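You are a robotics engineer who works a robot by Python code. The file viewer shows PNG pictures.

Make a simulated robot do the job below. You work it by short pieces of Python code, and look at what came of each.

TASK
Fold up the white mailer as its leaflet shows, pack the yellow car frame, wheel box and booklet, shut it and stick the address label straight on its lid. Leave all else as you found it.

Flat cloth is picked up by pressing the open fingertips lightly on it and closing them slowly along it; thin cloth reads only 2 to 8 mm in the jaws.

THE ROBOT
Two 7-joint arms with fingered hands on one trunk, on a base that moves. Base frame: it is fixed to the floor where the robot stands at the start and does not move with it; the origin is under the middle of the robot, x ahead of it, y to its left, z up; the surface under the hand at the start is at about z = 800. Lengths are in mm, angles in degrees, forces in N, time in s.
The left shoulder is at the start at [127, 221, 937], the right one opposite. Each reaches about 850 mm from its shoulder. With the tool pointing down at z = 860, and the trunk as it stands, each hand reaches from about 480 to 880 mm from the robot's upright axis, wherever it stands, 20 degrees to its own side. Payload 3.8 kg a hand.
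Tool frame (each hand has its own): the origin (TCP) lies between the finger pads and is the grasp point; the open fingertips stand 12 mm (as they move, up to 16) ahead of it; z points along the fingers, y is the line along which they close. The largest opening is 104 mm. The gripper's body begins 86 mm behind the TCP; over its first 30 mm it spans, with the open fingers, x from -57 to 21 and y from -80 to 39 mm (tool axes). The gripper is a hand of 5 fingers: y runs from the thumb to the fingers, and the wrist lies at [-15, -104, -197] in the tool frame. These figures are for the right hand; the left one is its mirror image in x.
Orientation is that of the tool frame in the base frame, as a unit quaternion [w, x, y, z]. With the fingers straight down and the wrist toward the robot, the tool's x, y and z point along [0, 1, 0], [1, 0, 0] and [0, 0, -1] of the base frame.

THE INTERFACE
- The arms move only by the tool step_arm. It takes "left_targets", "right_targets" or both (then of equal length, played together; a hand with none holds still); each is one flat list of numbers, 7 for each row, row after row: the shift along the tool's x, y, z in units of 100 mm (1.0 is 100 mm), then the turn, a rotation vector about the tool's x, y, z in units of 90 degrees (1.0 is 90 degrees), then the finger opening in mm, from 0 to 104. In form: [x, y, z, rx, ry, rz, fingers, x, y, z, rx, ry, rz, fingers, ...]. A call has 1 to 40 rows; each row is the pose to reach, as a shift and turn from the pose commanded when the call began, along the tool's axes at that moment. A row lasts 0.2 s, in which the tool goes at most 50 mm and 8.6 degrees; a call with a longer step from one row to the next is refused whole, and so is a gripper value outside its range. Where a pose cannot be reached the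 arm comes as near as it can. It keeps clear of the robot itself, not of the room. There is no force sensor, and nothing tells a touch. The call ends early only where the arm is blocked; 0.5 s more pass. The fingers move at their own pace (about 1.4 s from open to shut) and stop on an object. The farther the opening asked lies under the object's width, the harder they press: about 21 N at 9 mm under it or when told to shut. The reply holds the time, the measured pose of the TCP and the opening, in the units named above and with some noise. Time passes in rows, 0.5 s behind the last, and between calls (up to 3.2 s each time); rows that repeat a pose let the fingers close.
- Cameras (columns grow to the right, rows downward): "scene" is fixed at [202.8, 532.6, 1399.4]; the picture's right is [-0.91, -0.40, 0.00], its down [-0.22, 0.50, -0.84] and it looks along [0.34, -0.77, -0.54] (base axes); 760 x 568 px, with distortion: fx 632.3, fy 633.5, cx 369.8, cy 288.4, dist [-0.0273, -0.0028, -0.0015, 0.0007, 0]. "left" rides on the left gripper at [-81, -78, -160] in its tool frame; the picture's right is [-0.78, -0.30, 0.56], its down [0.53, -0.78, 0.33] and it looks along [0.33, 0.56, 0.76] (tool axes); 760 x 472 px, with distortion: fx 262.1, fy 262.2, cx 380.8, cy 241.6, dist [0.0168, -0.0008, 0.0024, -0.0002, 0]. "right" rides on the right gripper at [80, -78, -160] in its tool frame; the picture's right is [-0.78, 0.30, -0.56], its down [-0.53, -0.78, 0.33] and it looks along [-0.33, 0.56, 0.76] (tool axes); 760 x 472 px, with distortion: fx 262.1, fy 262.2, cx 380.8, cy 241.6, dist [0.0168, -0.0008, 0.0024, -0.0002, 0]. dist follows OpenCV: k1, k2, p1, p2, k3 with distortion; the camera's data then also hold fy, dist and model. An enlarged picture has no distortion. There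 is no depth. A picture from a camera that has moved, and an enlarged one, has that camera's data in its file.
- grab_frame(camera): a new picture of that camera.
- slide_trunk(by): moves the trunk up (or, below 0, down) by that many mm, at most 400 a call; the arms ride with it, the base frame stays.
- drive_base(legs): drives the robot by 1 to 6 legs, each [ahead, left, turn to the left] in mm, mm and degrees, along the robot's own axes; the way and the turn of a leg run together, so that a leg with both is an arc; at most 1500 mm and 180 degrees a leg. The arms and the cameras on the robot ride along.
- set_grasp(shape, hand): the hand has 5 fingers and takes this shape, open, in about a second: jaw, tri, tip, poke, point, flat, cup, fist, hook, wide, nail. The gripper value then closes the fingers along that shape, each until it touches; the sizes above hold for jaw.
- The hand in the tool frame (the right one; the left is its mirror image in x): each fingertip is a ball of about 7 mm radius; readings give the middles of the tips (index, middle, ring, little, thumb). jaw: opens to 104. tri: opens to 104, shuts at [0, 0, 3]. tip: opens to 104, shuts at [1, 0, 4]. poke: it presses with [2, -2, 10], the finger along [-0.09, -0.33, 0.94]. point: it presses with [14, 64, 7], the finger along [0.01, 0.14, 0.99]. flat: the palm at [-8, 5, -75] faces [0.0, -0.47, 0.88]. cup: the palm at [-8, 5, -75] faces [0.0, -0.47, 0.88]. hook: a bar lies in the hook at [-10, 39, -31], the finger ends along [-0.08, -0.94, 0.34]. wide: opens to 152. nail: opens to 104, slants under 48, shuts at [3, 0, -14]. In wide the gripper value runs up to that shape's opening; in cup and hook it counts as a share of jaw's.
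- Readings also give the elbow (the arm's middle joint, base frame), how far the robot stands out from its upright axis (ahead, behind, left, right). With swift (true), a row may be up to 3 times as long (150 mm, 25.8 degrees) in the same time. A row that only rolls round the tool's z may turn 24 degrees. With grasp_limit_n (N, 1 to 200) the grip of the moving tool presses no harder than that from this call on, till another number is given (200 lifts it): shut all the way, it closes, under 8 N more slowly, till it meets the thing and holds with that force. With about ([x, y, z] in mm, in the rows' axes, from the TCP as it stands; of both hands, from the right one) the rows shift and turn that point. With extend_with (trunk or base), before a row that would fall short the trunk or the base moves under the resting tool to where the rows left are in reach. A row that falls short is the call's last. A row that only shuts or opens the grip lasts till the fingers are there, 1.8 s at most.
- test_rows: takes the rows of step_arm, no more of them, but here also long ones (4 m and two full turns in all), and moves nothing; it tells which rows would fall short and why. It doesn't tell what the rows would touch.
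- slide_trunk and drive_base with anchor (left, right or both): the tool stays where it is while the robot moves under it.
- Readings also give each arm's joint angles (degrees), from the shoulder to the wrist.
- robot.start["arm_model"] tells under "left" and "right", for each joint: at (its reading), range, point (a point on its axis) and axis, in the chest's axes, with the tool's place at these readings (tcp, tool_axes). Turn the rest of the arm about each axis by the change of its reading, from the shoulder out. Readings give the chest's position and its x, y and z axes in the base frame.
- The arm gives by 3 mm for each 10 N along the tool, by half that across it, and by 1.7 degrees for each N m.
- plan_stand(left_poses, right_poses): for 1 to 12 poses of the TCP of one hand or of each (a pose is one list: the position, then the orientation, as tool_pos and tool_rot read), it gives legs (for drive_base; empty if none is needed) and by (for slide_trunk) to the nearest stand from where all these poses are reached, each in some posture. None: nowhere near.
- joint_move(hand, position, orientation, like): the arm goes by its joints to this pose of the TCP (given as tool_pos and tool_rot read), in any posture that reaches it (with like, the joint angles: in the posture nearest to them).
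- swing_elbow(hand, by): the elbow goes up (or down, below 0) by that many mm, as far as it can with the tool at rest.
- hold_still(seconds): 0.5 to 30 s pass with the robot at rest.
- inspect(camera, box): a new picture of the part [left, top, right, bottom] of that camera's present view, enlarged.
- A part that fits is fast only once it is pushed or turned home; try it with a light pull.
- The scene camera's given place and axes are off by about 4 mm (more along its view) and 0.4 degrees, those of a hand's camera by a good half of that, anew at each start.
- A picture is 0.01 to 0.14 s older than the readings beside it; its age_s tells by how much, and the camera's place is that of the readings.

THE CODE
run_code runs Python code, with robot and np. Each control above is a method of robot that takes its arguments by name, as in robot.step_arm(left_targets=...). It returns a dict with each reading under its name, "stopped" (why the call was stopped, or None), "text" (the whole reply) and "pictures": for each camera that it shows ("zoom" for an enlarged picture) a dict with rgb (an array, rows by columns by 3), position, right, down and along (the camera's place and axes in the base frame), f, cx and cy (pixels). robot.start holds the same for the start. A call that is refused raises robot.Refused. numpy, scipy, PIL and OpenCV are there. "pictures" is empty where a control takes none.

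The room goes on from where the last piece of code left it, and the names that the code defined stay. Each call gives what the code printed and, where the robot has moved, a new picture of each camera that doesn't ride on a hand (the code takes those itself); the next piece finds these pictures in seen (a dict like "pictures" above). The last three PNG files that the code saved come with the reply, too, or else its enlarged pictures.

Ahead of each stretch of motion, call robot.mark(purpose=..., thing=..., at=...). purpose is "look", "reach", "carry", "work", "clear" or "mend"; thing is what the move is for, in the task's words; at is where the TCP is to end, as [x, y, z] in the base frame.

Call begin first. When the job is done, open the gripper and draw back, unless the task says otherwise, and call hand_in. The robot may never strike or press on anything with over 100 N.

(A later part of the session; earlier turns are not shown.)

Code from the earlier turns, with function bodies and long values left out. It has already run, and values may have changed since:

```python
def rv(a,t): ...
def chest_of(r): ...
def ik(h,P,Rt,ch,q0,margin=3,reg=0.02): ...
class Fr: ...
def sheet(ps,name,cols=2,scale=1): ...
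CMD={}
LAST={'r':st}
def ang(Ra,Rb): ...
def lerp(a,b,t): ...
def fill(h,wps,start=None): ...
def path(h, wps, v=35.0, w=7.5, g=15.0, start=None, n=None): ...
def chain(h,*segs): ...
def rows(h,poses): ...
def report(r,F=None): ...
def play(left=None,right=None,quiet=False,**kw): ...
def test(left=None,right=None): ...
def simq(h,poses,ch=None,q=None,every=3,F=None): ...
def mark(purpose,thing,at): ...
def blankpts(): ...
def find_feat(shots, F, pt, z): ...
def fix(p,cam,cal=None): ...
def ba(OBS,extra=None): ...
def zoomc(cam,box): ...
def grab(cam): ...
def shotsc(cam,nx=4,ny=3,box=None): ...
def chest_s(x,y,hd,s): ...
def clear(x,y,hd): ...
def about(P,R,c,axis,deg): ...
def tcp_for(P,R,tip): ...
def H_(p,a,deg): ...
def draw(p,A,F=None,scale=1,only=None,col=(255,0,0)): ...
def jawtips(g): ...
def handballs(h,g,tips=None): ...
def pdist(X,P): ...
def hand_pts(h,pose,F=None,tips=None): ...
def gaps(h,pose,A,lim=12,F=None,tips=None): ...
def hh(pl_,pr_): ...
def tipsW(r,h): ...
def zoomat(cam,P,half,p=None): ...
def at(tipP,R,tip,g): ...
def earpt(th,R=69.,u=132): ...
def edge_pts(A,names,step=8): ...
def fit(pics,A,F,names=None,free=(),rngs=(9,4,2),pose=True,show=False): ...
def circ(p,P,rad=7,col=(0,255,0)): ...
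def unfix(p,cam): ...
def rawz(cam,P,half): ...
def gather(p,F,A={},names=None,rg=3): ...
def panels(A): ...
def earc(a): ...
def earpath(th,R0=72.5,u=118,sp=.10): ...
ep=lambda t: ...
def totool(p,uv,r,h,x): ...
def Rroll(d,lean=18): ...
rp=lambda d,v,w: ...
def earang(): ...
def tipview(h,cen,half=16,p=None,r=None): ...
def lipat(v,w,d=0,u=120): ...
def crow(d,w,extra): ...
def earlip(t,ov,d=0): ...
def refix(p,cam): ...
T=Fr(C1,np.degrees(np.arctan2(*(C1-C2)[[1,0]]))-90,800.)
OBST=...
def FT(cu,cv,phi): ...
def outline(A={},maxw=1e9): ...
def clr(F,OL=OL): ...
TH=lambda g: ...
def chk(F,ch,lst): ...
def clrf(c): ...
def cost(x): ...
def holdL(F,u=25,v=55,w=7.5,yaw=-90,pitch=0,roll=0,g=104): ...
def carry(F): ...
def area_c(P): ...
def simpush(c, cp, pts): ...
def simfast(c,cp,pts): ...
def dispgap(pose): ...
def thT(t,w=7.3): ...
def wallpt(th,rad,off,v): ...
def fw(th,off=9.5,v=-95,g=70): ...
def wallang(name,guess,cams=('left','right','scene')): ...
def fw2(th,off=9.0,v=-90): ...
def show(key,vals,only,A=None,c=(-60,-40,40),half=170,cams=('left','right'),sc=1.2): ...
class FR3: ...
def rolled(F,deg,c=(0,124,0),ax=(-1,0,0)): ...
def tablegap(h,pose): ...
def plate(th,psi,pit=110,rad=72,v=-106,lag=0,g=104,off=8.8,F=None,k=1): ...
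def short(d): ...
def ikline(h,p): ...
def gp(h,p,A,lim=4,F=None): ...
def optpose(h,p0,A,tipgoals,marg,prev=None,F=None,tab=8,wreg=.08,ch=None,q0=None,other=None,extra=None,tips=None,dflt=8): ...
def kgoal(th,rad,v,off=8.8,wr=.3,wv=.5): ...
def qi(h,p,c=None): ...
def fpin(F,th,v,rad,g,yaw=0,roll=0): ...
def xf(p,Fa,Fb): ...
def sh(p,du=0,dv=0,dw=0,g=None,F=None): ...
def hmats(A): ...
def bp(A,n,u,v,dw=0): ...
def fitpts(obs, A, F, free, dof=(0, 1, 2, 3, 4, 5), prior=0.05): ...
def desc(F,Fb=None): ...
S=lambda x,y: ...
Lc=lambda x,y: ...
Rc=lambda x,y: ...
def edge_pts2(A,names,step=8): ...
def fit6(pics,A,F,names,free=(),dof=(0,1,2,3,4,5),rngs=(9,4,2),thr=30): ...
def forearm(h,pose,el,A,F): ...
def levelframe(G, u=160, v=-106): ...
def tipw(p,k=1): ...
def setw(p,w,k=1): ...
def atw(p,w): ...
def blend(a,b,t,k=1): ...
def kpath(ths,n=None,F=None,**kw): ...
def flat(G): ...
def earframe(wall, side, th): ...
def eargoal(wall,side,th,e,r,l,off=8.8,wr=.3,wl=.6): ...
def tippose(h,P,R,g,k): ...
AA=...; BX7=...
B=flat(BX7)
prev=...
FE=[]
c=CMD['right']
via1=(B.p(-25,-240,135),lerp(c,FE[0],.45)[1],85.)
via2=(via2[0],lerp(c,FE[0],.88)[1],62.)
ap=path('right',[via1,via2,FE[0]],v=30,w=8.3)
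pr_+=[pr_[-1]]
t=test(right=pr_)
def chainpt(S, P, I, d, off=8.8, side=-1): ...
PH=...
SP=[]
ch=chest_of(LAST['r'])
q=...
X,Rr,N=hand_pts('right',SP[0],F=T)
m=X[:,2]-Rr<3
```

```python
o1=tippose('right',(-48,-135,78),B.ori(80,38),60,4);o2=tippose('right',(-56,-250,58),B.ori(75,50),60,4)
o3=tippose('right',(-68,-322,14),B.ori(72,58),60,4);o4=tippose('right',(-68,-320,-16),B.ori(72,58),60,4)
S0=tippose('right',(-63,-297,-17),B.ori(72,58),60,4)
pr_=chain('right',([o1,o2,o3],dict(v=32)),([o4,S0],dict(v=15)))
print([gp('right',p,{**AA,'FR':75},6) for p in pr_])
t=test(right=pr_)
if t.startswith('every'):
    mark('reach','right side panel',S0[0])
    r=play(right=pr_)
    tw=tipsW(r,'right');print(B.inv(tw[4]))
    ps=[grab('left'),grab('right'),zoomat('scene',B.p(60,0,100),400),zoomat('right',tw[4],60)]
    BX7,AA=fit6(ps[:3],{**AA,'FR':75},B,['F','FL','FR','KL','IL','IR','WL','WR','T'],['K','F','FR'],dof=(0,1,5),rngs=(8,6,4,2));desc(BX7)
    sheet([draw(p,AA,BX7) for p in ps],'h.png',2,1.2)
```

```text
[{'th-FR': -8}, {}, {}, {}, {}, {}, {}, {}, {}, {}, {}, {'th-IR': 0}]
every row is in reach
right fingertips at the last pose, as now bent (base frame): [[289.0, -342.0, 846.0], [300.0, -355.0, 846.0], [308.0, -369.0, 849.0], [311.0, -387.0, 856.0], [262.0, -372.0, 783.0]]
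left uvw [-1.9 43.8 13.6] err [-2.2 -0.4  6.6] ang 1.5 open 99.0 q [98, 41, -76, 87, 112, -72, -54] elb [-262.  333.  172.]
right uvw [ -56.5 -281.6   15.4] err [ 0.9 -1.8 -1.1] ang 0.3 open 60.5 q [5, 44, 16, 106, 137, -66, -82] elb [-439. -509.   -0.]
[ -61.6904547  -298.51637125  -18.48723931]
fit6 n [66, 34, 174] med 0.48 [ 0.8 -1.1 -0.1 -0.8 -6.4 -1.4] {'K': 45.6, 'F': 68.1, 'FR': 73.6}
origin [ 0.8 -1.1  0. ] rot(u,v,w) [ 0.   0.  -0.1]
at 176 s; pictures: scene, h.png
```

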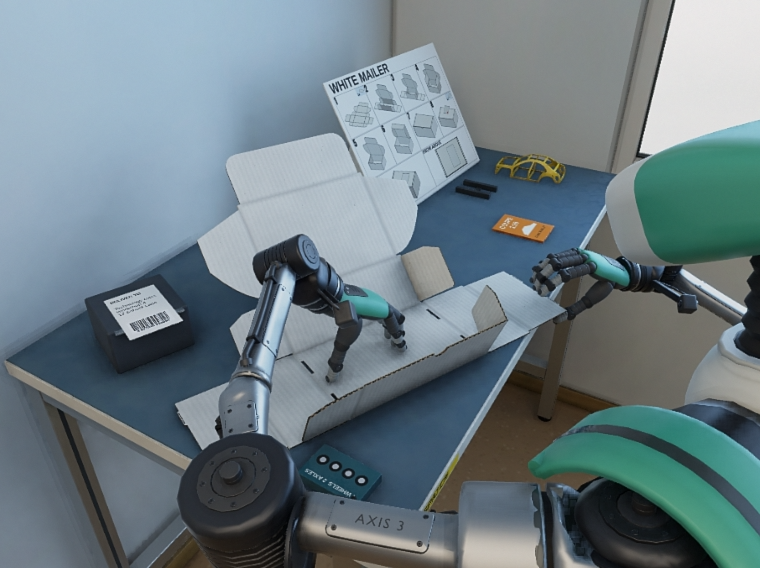

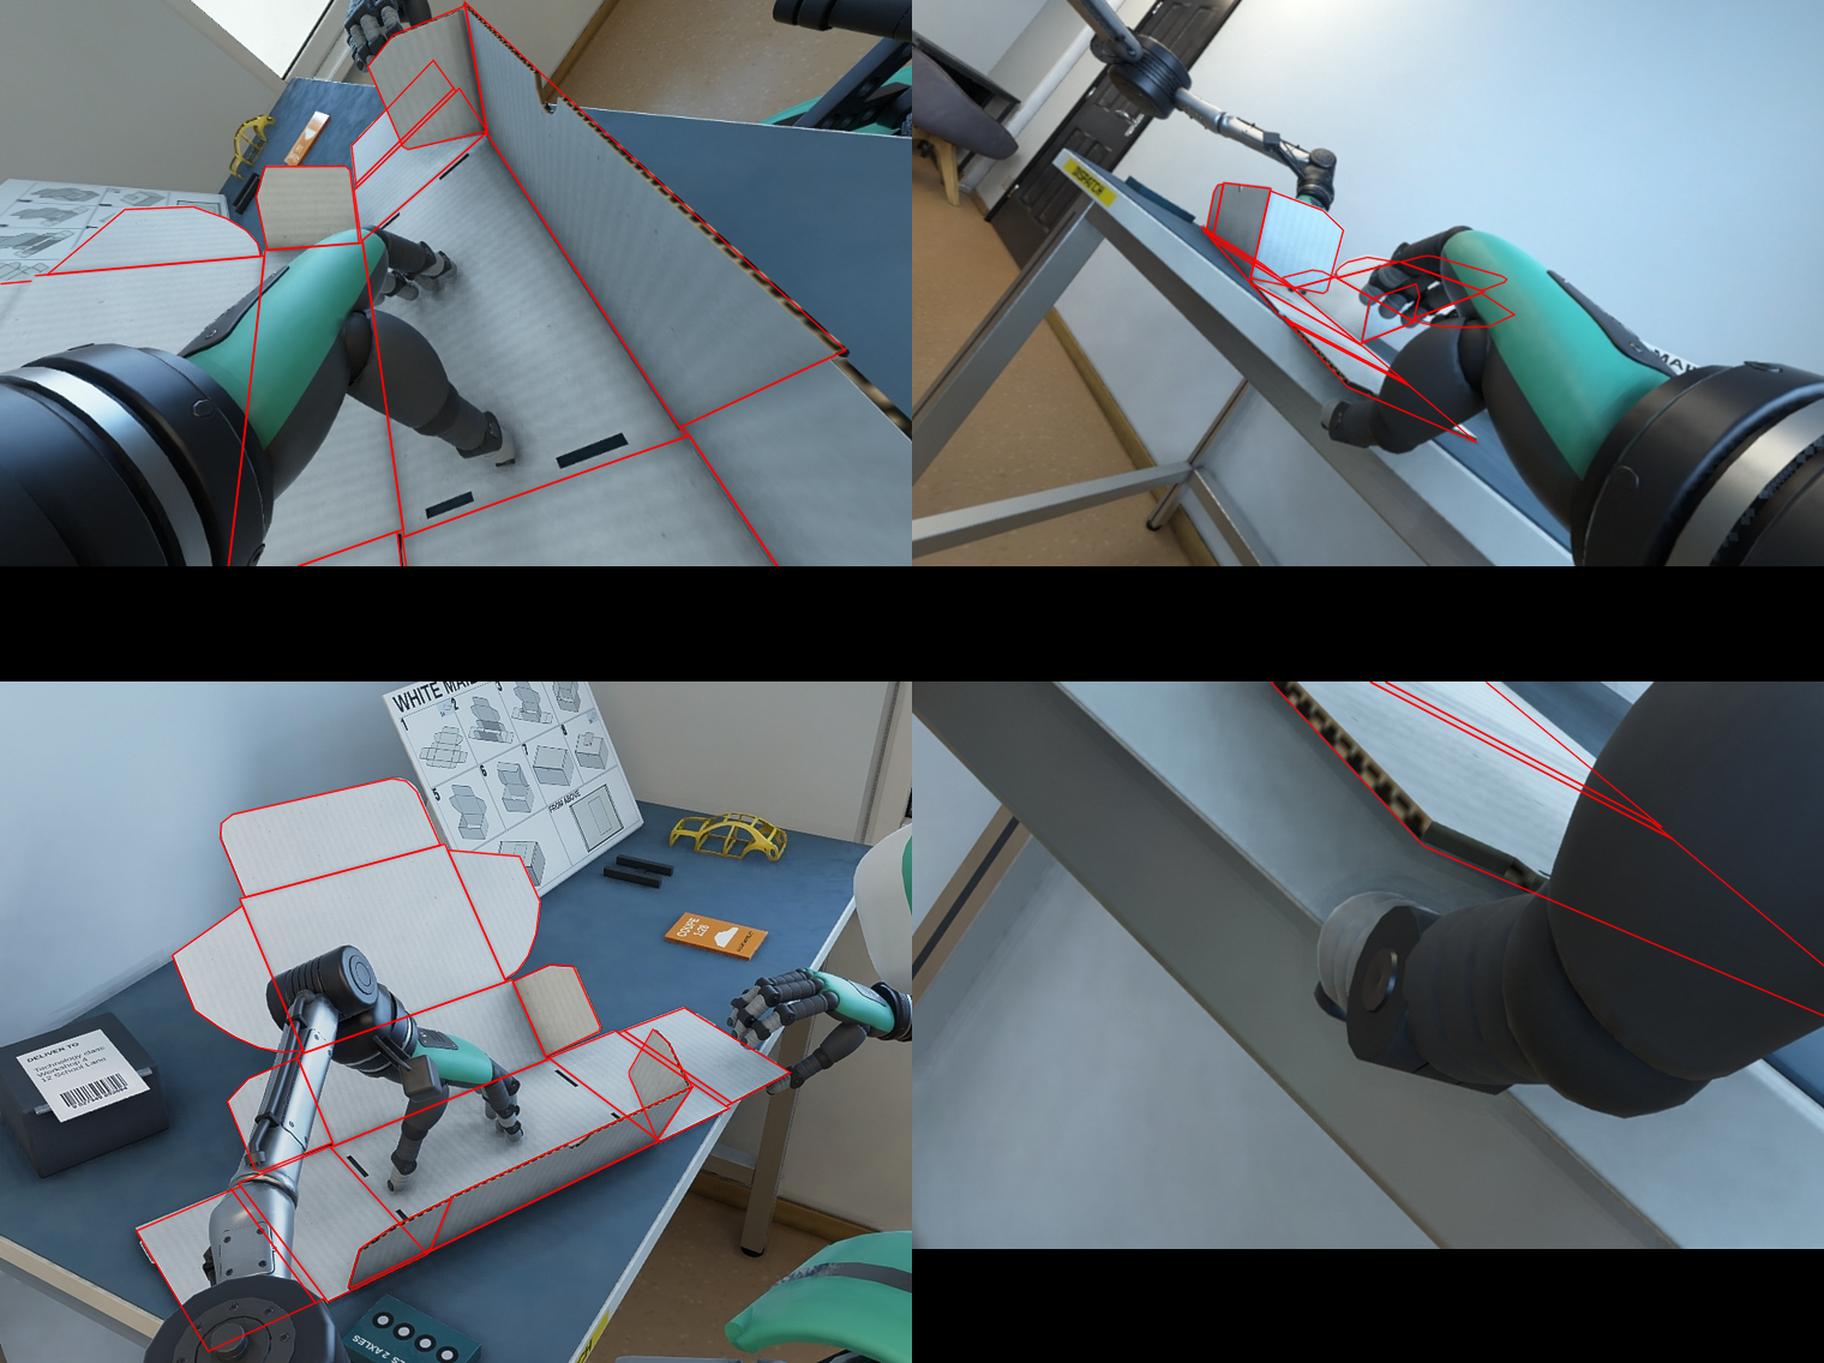

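```python
mark('work','right side wall: fold it up',SP[7][0])
pr_=path('right',SP[1:5],v=20,w=6)
r=play(right=pr_)
tw=tipsW(r,'right');print(B.inv(tw[4]))
ps=[grab('left'),grab('right'),zoomat('scene',B.p(0,-150,80),220)]
A={**AA,'SR':48,'PR':13,'IR':11}
sheet([draw(p,A,B,only=['base','SR','PR','IR','FR','KR']) for p in ps],'h.png',2,1.2)
```

```text
left uvw [-2.1 43.5 13.7] err [-2.4 -0.7  6.7] ang 1.4 open 96.9 q [98, 41, -76, 87, 112, -72, -54] elb [-262.  332.  172.]
right uvw [ -33.  -185.2  149.1] err [-2.9  0.  -0. ] ang 0.2 open 60.5 q [53, 60, -18, 110, 128, -61, -50] elb [-309. -536.   99.]
[ -36.5267907  -212.26753237  122.32181989]
at 179 s; pictures: scene, h.png
```

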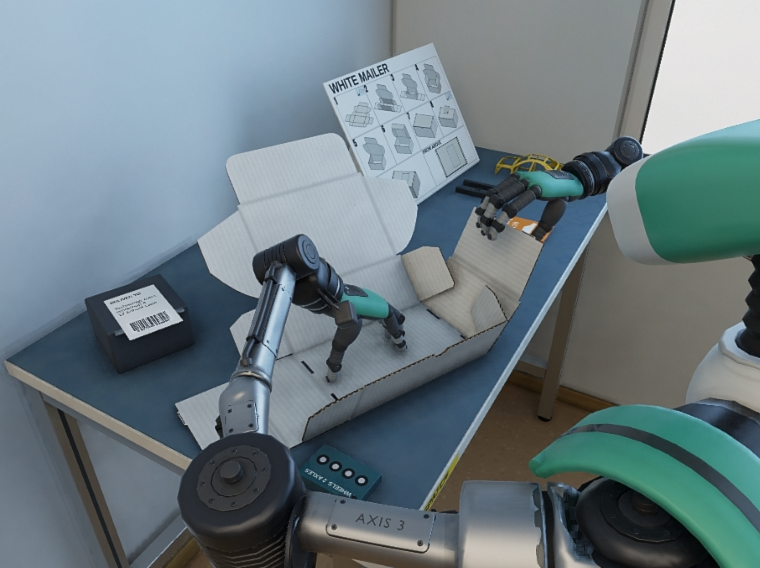

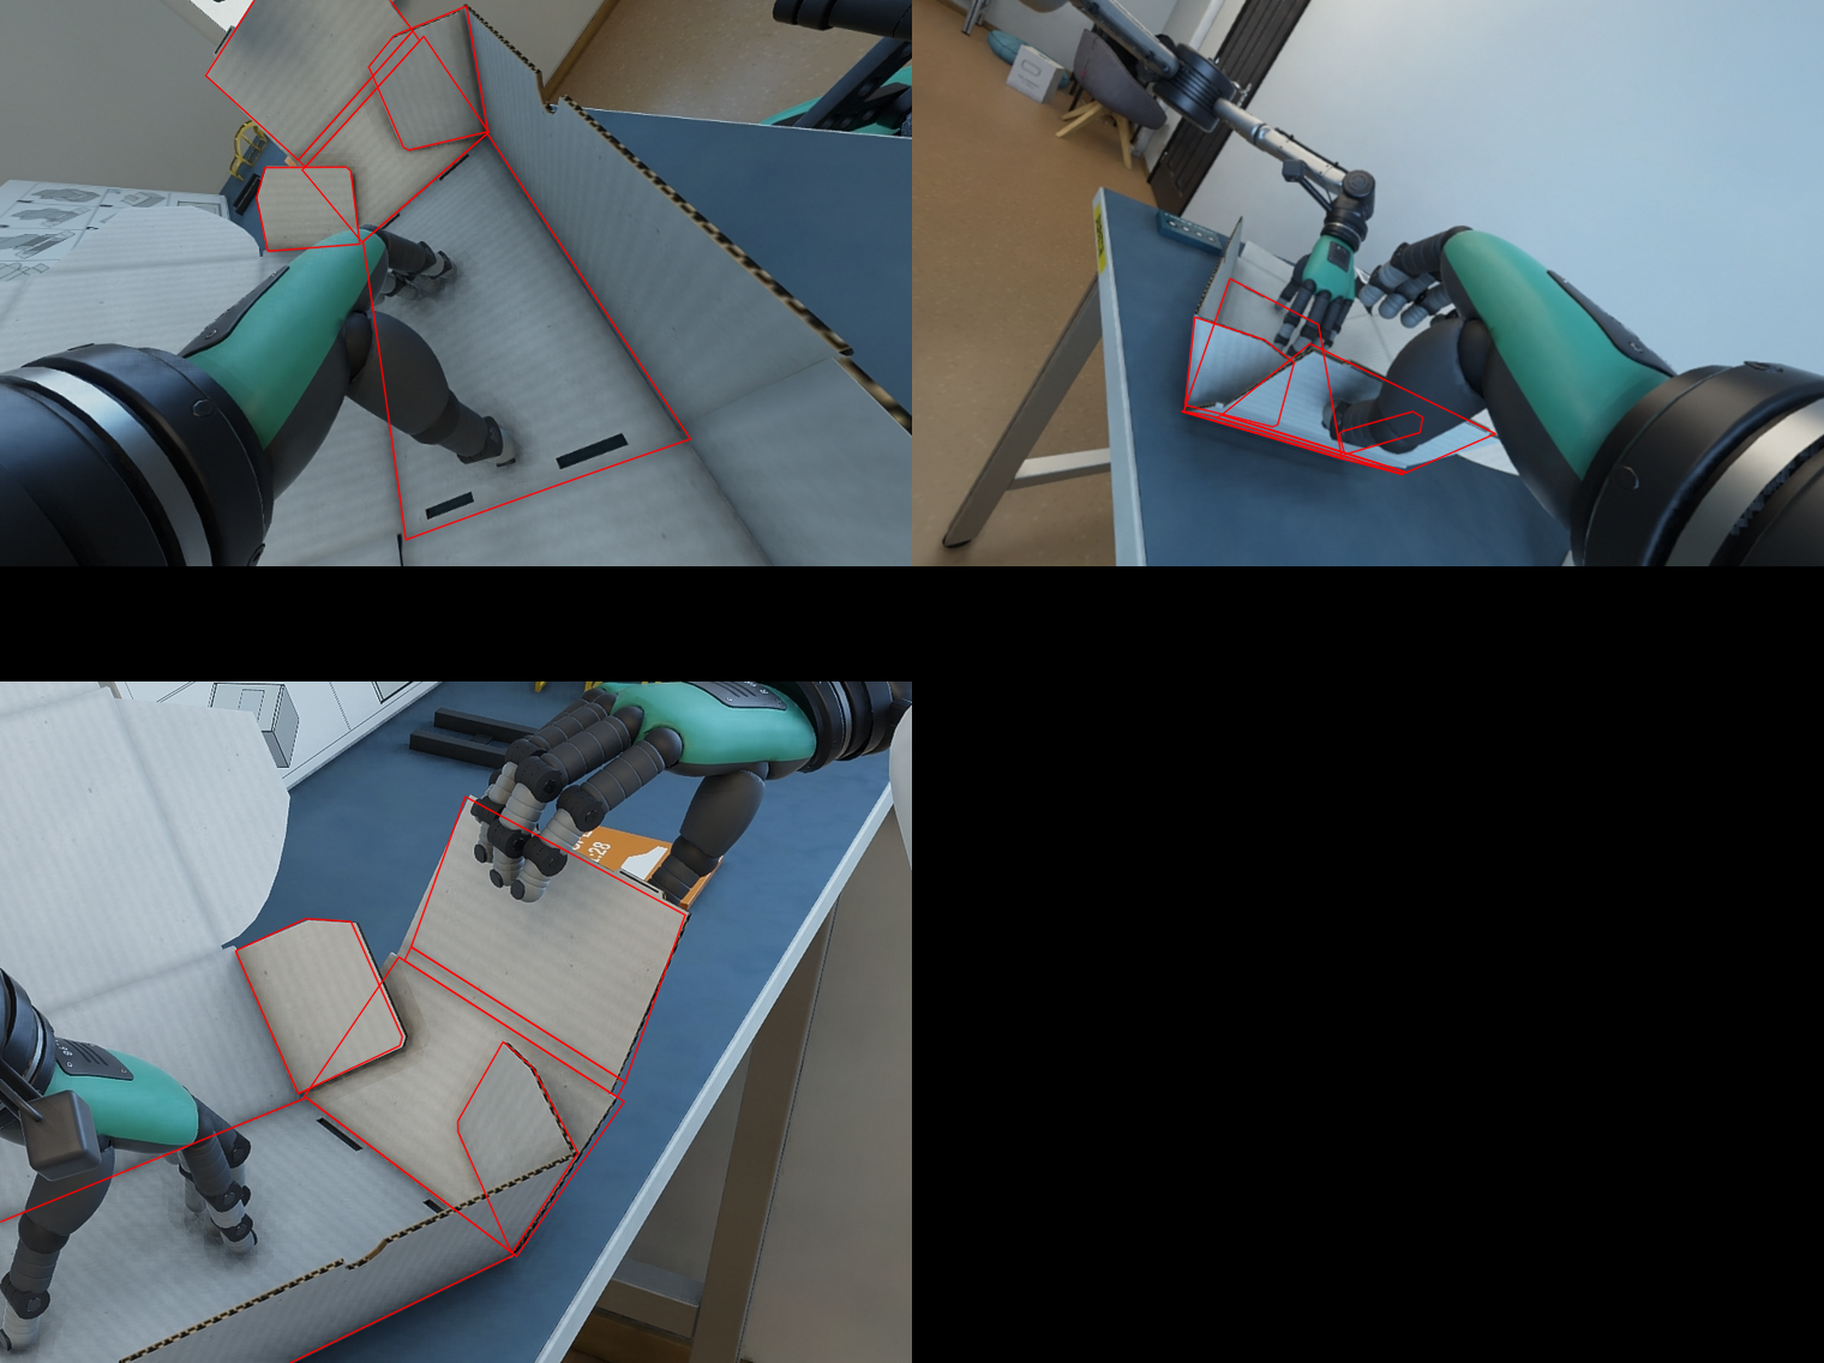

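```python
pr_=path('right',SP[5:8],v=20,w=6)
r=play(right=pr_)
tw=tipsW(r,'right');print(B.inv(tw[4]))
ps=[grab('left'),grab('right'),zoomat('scene',B.p(0,-100,80),220)]
A={**AA,'SR':96,'PR':28,'IR':24,'FR':95,'KR':95}
sheet([draw(p,A,B,only=['base','SR','PR','IR','FR','KR']) for p in ps],'h.png',2,1.2)
```

```text
left uvw [-2.3 43.6 13.7] err [-2.6 -0.6  6.7] ang 1.3 open 93.9 q [98, 41, -76, 87, 112, -73, -54] elb [-259.  333.  172.]
right uvw [-15.3 -44.5 134.9] err [-2.4 -1.5  1.2] ang 0.2 open 48.8 q [94, 31, -52, 94, 97, -81, -24] elb [-171. -405.  163.]
[-17.64593285 -76.46229431 128.13754508]
at 183 s; pictures: scene, h.png
```

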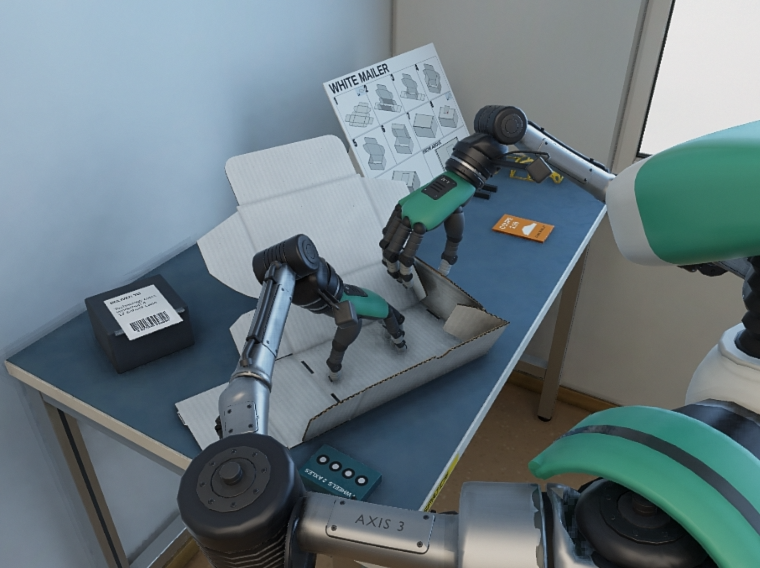

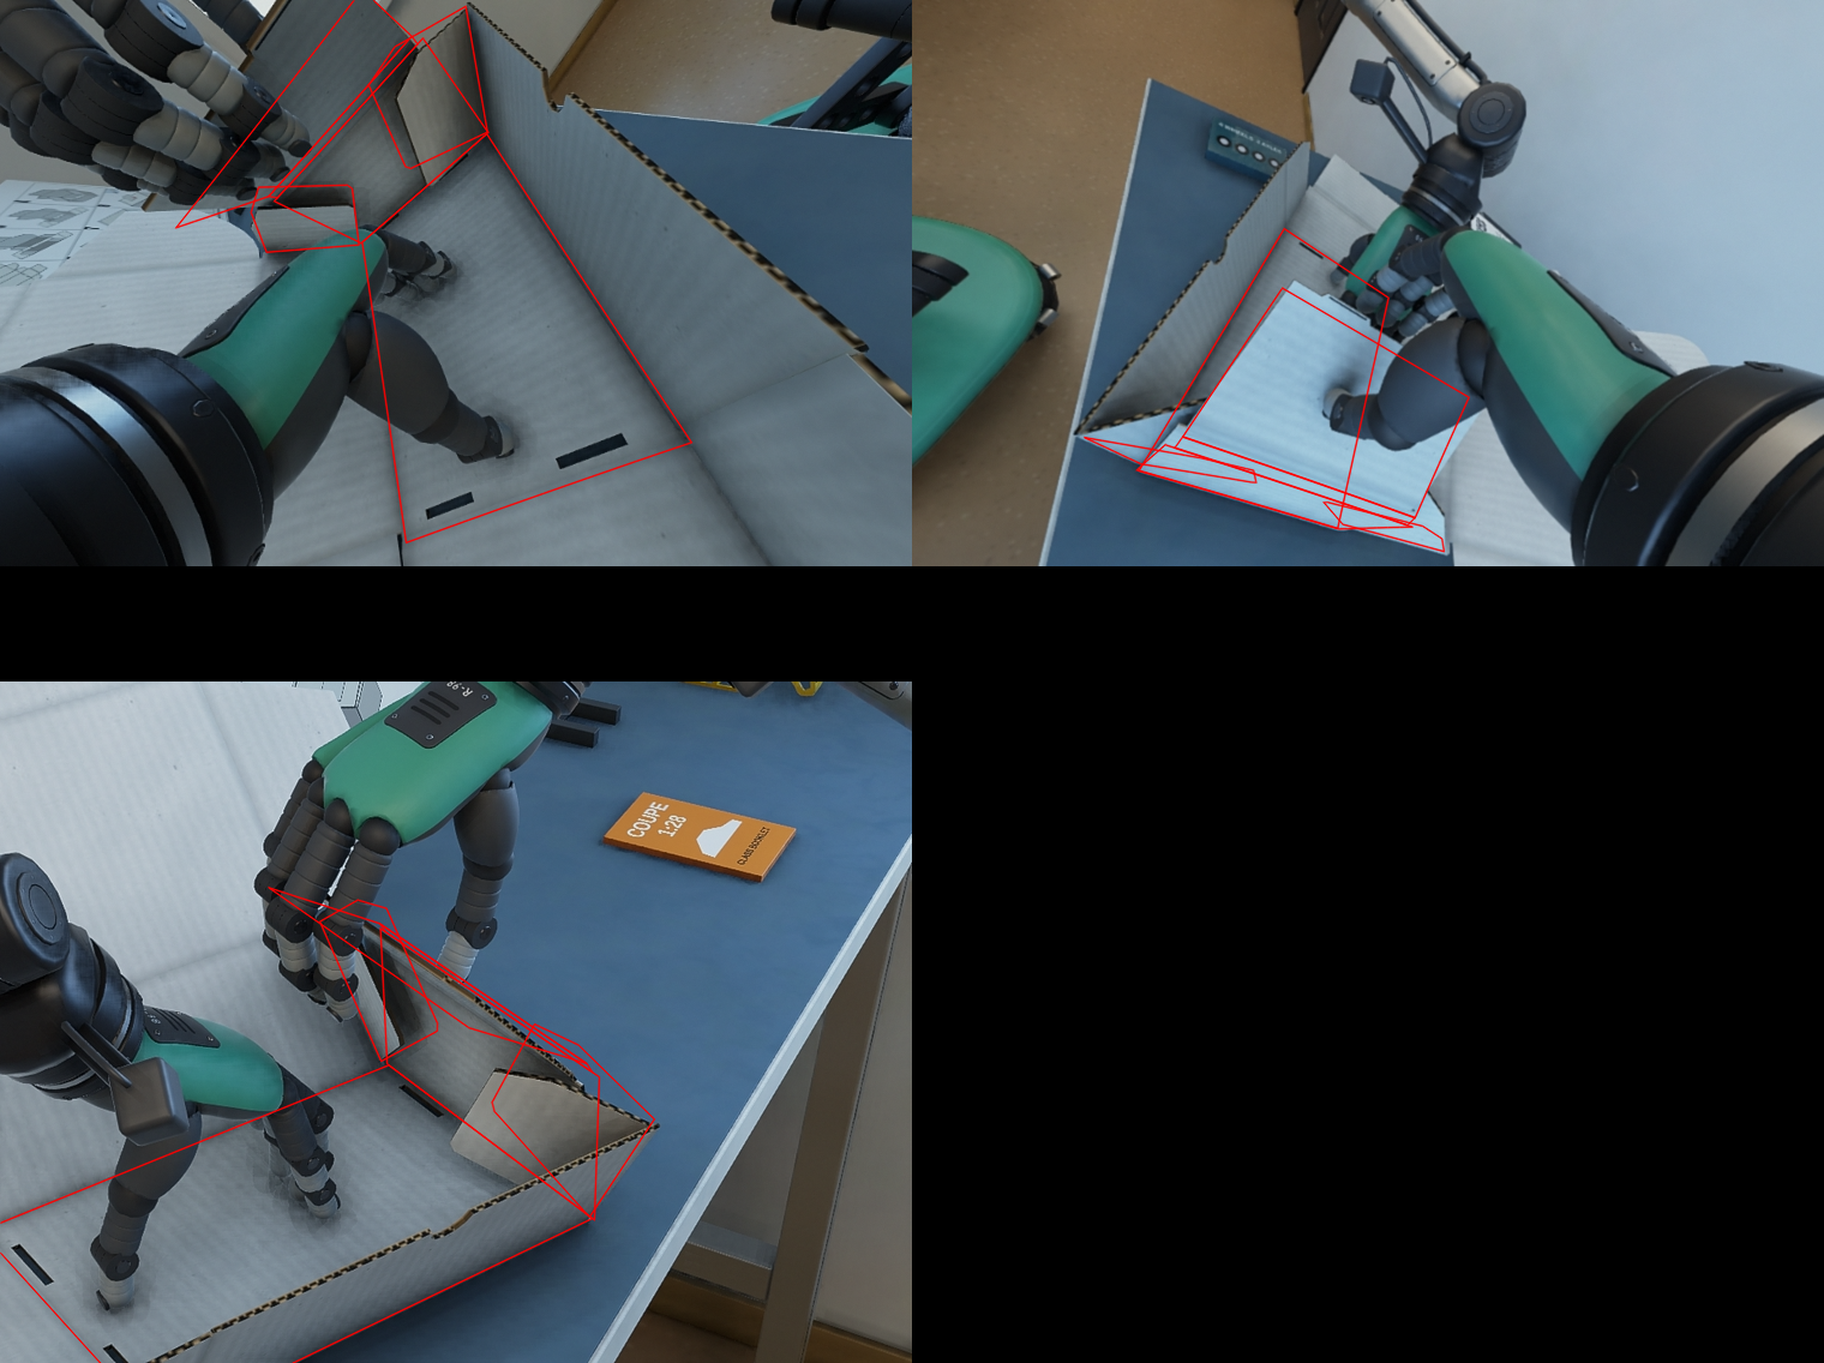

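```python
R_=B.ori(88,10)
wp=[tippose('right',(-16,-115,143),R_,52,4),tippose('right',(-16,-165,150),B.ori(88,16),58,4),tippose('right',(-16,-208,156),B.ori(88,20),62,4),tippose('right',(-16,-218,186),B.ori(88,18),70,4)]
pr_=path('right',wp,v=24,w=6)
mark('clear','right side wall',pr_[-1][0])
r=play(right=pr_)
ps=[grab('left'),grab('right'),zoomat('scene',B.p(0,-100,80),260)]
BX7,A2=fit6(ps,{**AA,'SR':58,'PR':6,'IR':5,'FR':74,'KR':72},B,['F','FL','KL','IL','IR','WL','WR','T'],['K','F','SR','PR'],dof=(0,1,5),rngs=(14,8,6,4,2));desc(BX7)
sheet([draw(p,A2,BX7) for p in ps],'h.png',2,1.2)
```

```text
left uvw [-1.7 43.7 13.8] err [-2.1 -0.5  6.8] ang 1.3 open 93.8 q [98, 41, -76, 87, 112, -73, -54] elb [-259.  333.  172.]
right uvw [ -16.1 -177.5  201.8] err [-1.5  0.4  0.3] ang 0.4 open 69.9 q [88, 49, -36, 96, 114, -85, -35] elb [-221. -488.  159.]
fit6 n [23, 57, 49] med 0.43 [ 0.8 -1.3  0.  -1.8 -4.9  0.2 -2.4] {'K': 43.8, 'F': 63.3, 'SR': 58.2, 'PR': 3.6}
origin [ 0.8 -1.3  0. ] rot(u,v,w) [0. 0. 0.]
at 185 s; pictures: scene, h.png
```

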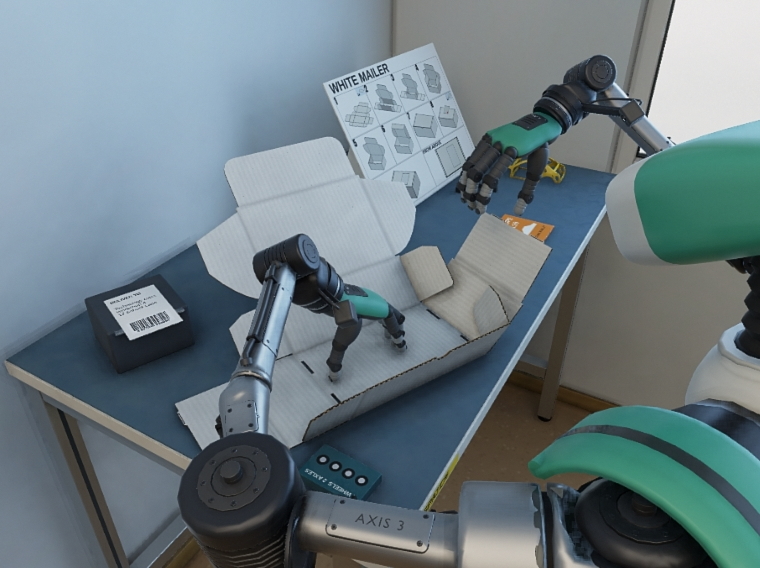

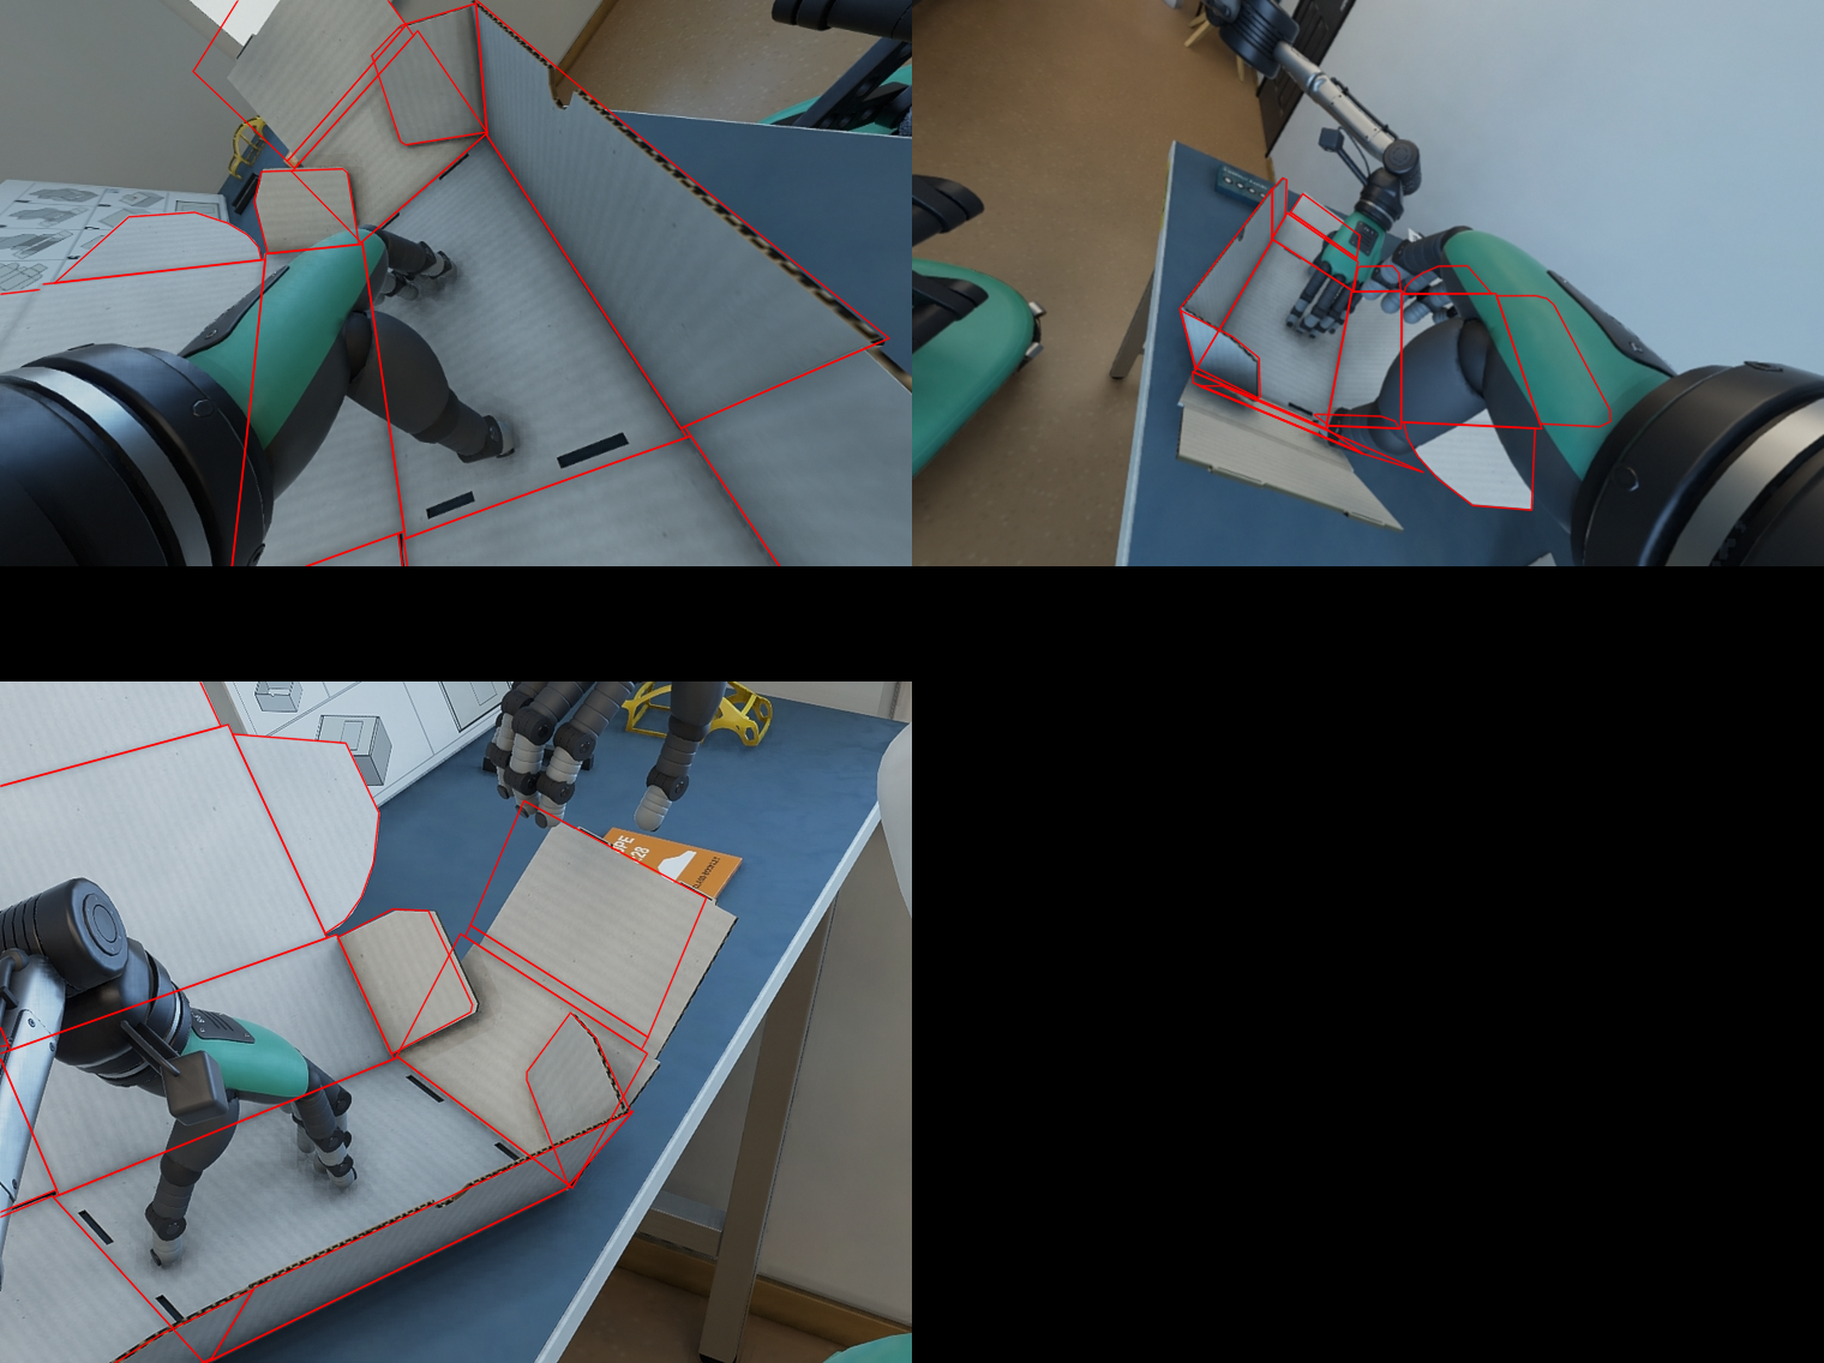

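```python
B=flat(BX7);AA={'F':65,'K':44,'D':0,'FR':74,'KR':69,'SR':52,'PR':1,'IR':1}
OB={k:B.inv(T.p(np.c_[P,np.zeros(len(P))]))[:,:2].round() for k,P in OBST.items()};print({k:v.tolist() for k,v in OB.items() if k in('wheel','disp')})
DISP=[(430,-178),(478,-68),(590,-115),(535,-222)]
def obgap(h,p):
    X,Rr,N=hand_pts(h,p,F=T);o={}
    for k,P,hgt in(('disp',np.array([(407,-168),(455,-58),(590,-115),(535,-222)],float),92),('wheel',np.array(OBST['wheel'],float),18)):
        d=pdist(np.c_[X[:,:2],np.zeros(len(X))],np.c_[P,np.zeros(len(P))]);d=np.hypot(d,np.maximum(0,X[:,2]-hgt))-Rr
        if d.min()<30:o[k]=round(float(d.min()))
    return o
HR=(B.p(-8,-42,7),B.ori(90,0),104.)
print('HR',gp('right',HR,AA,20),qi('right',HR,chest_of(LAST['r'])))
ch=chest_of(LAST['r']);q=np.array(LAST['r']['left_joint angles'],float)
FL_=[]
for e,th,l,off,yaw,pit in((0,65,54,21,-70,42),(0,66,54,9,-70,42),(20,69,55,8.8,-70,42),(45,70,55,8.8,-70,40),(70,69,55,8.8,-72,38),(90,67,55,8.8,-76,37),(110,65,55,8.8,-84,35),(130,63,55,8.8,-94,32),(148,61,54,8.8,-102,28)):
    Pg,Wt=eargoal(-1,1,th,e,60,l,off=off)
    p=tippose('left',Pg,B.ori(yaw,pit),60 if e<120 else 50,4);A={**AA,'F':th,'FL':e};q,e_,a,el=ik('left',p[0],p[1],ch,q)
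    print(e,Pg.round(),gp('left',p,A,10),hh(p,HR)[0],obgap('left',p),q.round().astype(int).tolist(),round(e_+3*a));FL_.append(p)
KL_=[]
for e,th,l,off,yaw,pit,roll,g in((0,44,92,16,-90,46,36,60),(0,44,66,14,-90,46,36,60),(8,46,64,8.8,-90,46,36,60),(25,49,60,8.8,-90,44,36,60),(45,50,57,8.8,-90,40,34,60),(70,49,55,8.8,-90,34,32,60),(90,47,55,8.8,-90,28,30,56),(110,45,55,8.8,-90,22,30,50),(130,43,55,8.8,-90,16,32,44),(148,41,54,8.8,-90,12,36,40)):
    Pg,Wt=eargoal(1,1,th,e,56,l,off=off)
    R=B.R@rv([0,1,0],-np.radians(roll))@B.R.T@B.ori(yaw,pit)
    p=tippose('left',Pg,R,g,4);A={**AA,'K':th,'FL':85,'KL':e};q,e_,a,el=ik('left',p[0],p[1],ch,q)
    print(e,Pg.round(),tablegap('left',p),gp('left',p,A,10),hh(p,HR)[0],obgap('left',p),q.round().astype(int).tolist(),round(e_+3*a));KL_.append(p)
```

```text
{'wheel': [[-205.0, 196.0], [-127.0, 233.0], [-103.0, 183.0], [-181.0, 146.0]], 'disp': [[188.0, 228.0], [184.0, 348.0], [305.0, 354.0], [302.0, 234.0]]}
HR {'f2-base': -4, 'f1-base': -8, 'f0-base': -7, 'f3-base': 15, 'th-base': -6, 'th-SR': 13} ([67, 15, -33, 92, 67, -96, -35], 0, [-205.0, -334.0, 36.0])
0 [-124.  175.   47.] {'f0-F': 7, 'f0-FL': 9, 'th-FL': 10} 134 {'wheel': 21} [21, 41, 15, 117, 115, -77, -53] 0
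0 [-112.  175.   53.] {'th-FL': -2} 130 {'wheel': 27} [25, 42, 13, 114, 115, -77, -53] 0
20 [-91. 176.  61.] {'th-FL': -1} 124 {} [31, 42, 9, 110, 114, -77, -52] 0
45 [-69. 166.  69.] {'th-FL': -1} 110 {} [38, 42, 3, 107, 111, -77, -50] 0
70 [-55. 148.  75.] {'th-FL': -1} 89 {} [45, 41, -3, 105, 109, -78, -48] 0
90 [-52. 130.  78.] {'th-FL': -1} 72 {} [49, 39, -7, 103, 109, -80, -48] 0
110 [-55. 110.  79.] {'th-FL': -1} 52 {} [55, 36, -12, 100, 110, -85, -50] 0
130 [-64.  92.  77.] {'th-FL': -1} 39 {} [59, 33, -16, 96, 112, -93, -53] 0
148 [-77.  80.  72.] {'th-FL': -1} 33 {} [62, 32, -21, 96, 112, -98, -55] 0
0 [131. 213.  29.] (21, 'th') {} 147 {'disp': 26} [94, 22, -27, 11, 114, -105, -133] 10
0 [129. 187.  30.] (22, 'th') {'th-KL': -5} 123 {'disp': 26} [94, 19, -27, 11, 114, -105, -132] 0
8 [118. 186.  42.] (34, 'th') {'th-KL': -9} 119 {} [83, 25, -24, 34, 117, -100, -121] 0
25 [103. 179.  55.] (47, 'th') {'th-KL': -6} 110 {} [76, 29, -22, 50, 119, -95, -114] 0
45 [ 89. 168.  66.] (58, 'th') {'th-KL': -3} 97 {} [72, 32, -22, 62, 117, -90, -105] 0
70 [ 79. 148.  76.] (68, 'th') {'th-KL': -1} 78 {} [71, 34, -24, 73, 113, -84, -96] 0
90 [ 77. 130.  80.] (72, 'th') {'th-KL': -1} 61 {} [72, 35, -27, 78, 108, -80, -88] 0
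110 [ 80. 110.  80.] (72, 'th') {'th-KL': -1} 46 {} [74, 34, -30, 82, 102, -77, -83] 0
130 [88. 92. 75.] (67, 'th') {'th-KL': -1} 35 {} [75, 34, -34, 85, 95, -73, -79] 0
148 [98. 80. 66.] (58, 'th') {'th-KL': -1} 22 {} [74, 33, -36, 87, 89, -69, -78] 0
at 185 s; pictures: none, as the robot has not moved
```

```python
HR=(B.p(-12,-42,7),B.ori(90,0),104.)
c=CMD['left']
l1=sh(c,dw=35,dv=4);l2=(B.p(-15,95,125),B.ori(-84,14),85.);l3=sh(FL_[0],dv=8,dw=48,du=6);l3=(l3[0],B.ori(-73,36),62.)
pl_=path('left',[l1,l2,l3,FL_[0]],v=28,w=7)
r1=(B.p(-14,-120,200),B.ori(89,8),88.);r2=(B.p(-12,-55,150),B.ori(90,0),104.)
pr_=[CMD['right']]*2+chain('right',([r1,r2,atw(HR,26)],dict(v=32)),([atw(HR,14),HR],dict(v=10)))
n=max(len(pl_),len(pr_));L_=pl_+[pl_[-1]]*(n-len(pl_));R2=pr_+[pr_[-1]]*(n-len(pr_))
print([(hh(a,b)[0],gp('left',a,AA,8),gp('right',b,AA,8)) for a,b in zip(L_,R2)])
t=test(left=pl_,right=pr_)
if t.startswith('every'):
    mark('reach','left front ear (left hand); base (right hand)',FL_[0][0])
    r=play(left=pl_,right=pr_)
    ps=[grab('left'),grab('right'),zoomat('scene',B.p(0,0,80),330)]
    BX7,A2=fit6(ps,AA,B,['F','FL','KL','IL','IR','WL','WR','T'],['K','F','SR'],dof=(0,1,5),rngs=(8,6,4,2));desc(BX7)
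    sheet([draw(p,A2,BX7) for p in ps],'h.png',2,1.2)
```

```text
[(161, {}, {}), (160, {}, {}), (127, {}, {}), (96, {}, {}), (75, {}, {}), (70, {}, {}), (71, {}, {}), (96, {}, {}), (123, {}, {}), (127, {'th-FL': -1}, {}), (126, {'f0-F': 7}, {}), (129, {'f0-F': 7}, {'f2-base': 6, 'f1-base': 2, 'f0-base': 3, 'th-base': 3}), (132, {'f0-F': 7}, {'f2-base': -4, 'f1-base': -8, 'f0-base': -7, 'th-base': -6})]
every row is in reach
left fingertips at the last pose, as now bent (base frame): [[437.0, -11.0, 912.0], [454.0, -15.0, 911.0], [471.0, -16.0, 915.0], [489.0, -5.0, 927.0], [461.0, 73.0, 836.0]]
right fingertips at the last pose, as now bent (base frame): [[457.0, -146.0, 803.0], [471.0, -155.0, 803.0], [485.0, -164.0, 808.0], [498.0, -170.0, 821.0], [417.0, -221.0, 804.0]]
left uvw [-118.1  150.5   75.4] err [-3.5  0.5  1.1] ang 0.5 open 61.3 q [148, 94, -137, 118, 165, -49, -88] elb [-494.  438.  187.]
right uvw [-12.7 -41.8  12. ] err [-0.7  0.2  5. ] ang 1.2 open 95.0 q [86, 32, -60, 94, 90, -74, -30] elb [-183. -406.  119.]
fit6 n [12, 78, 145] med 0.46 [-0.8  0.8 -0.3 -0.9 -1.3 -2.2] {'K': 43.1, 'F': 63.7, 'SR': 49.8}
origin [-0.8  0.8  0. ] rot(u,v,w) [ 0.   0.  -0.3]
at 193 s; pictures: scene, h.png
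```

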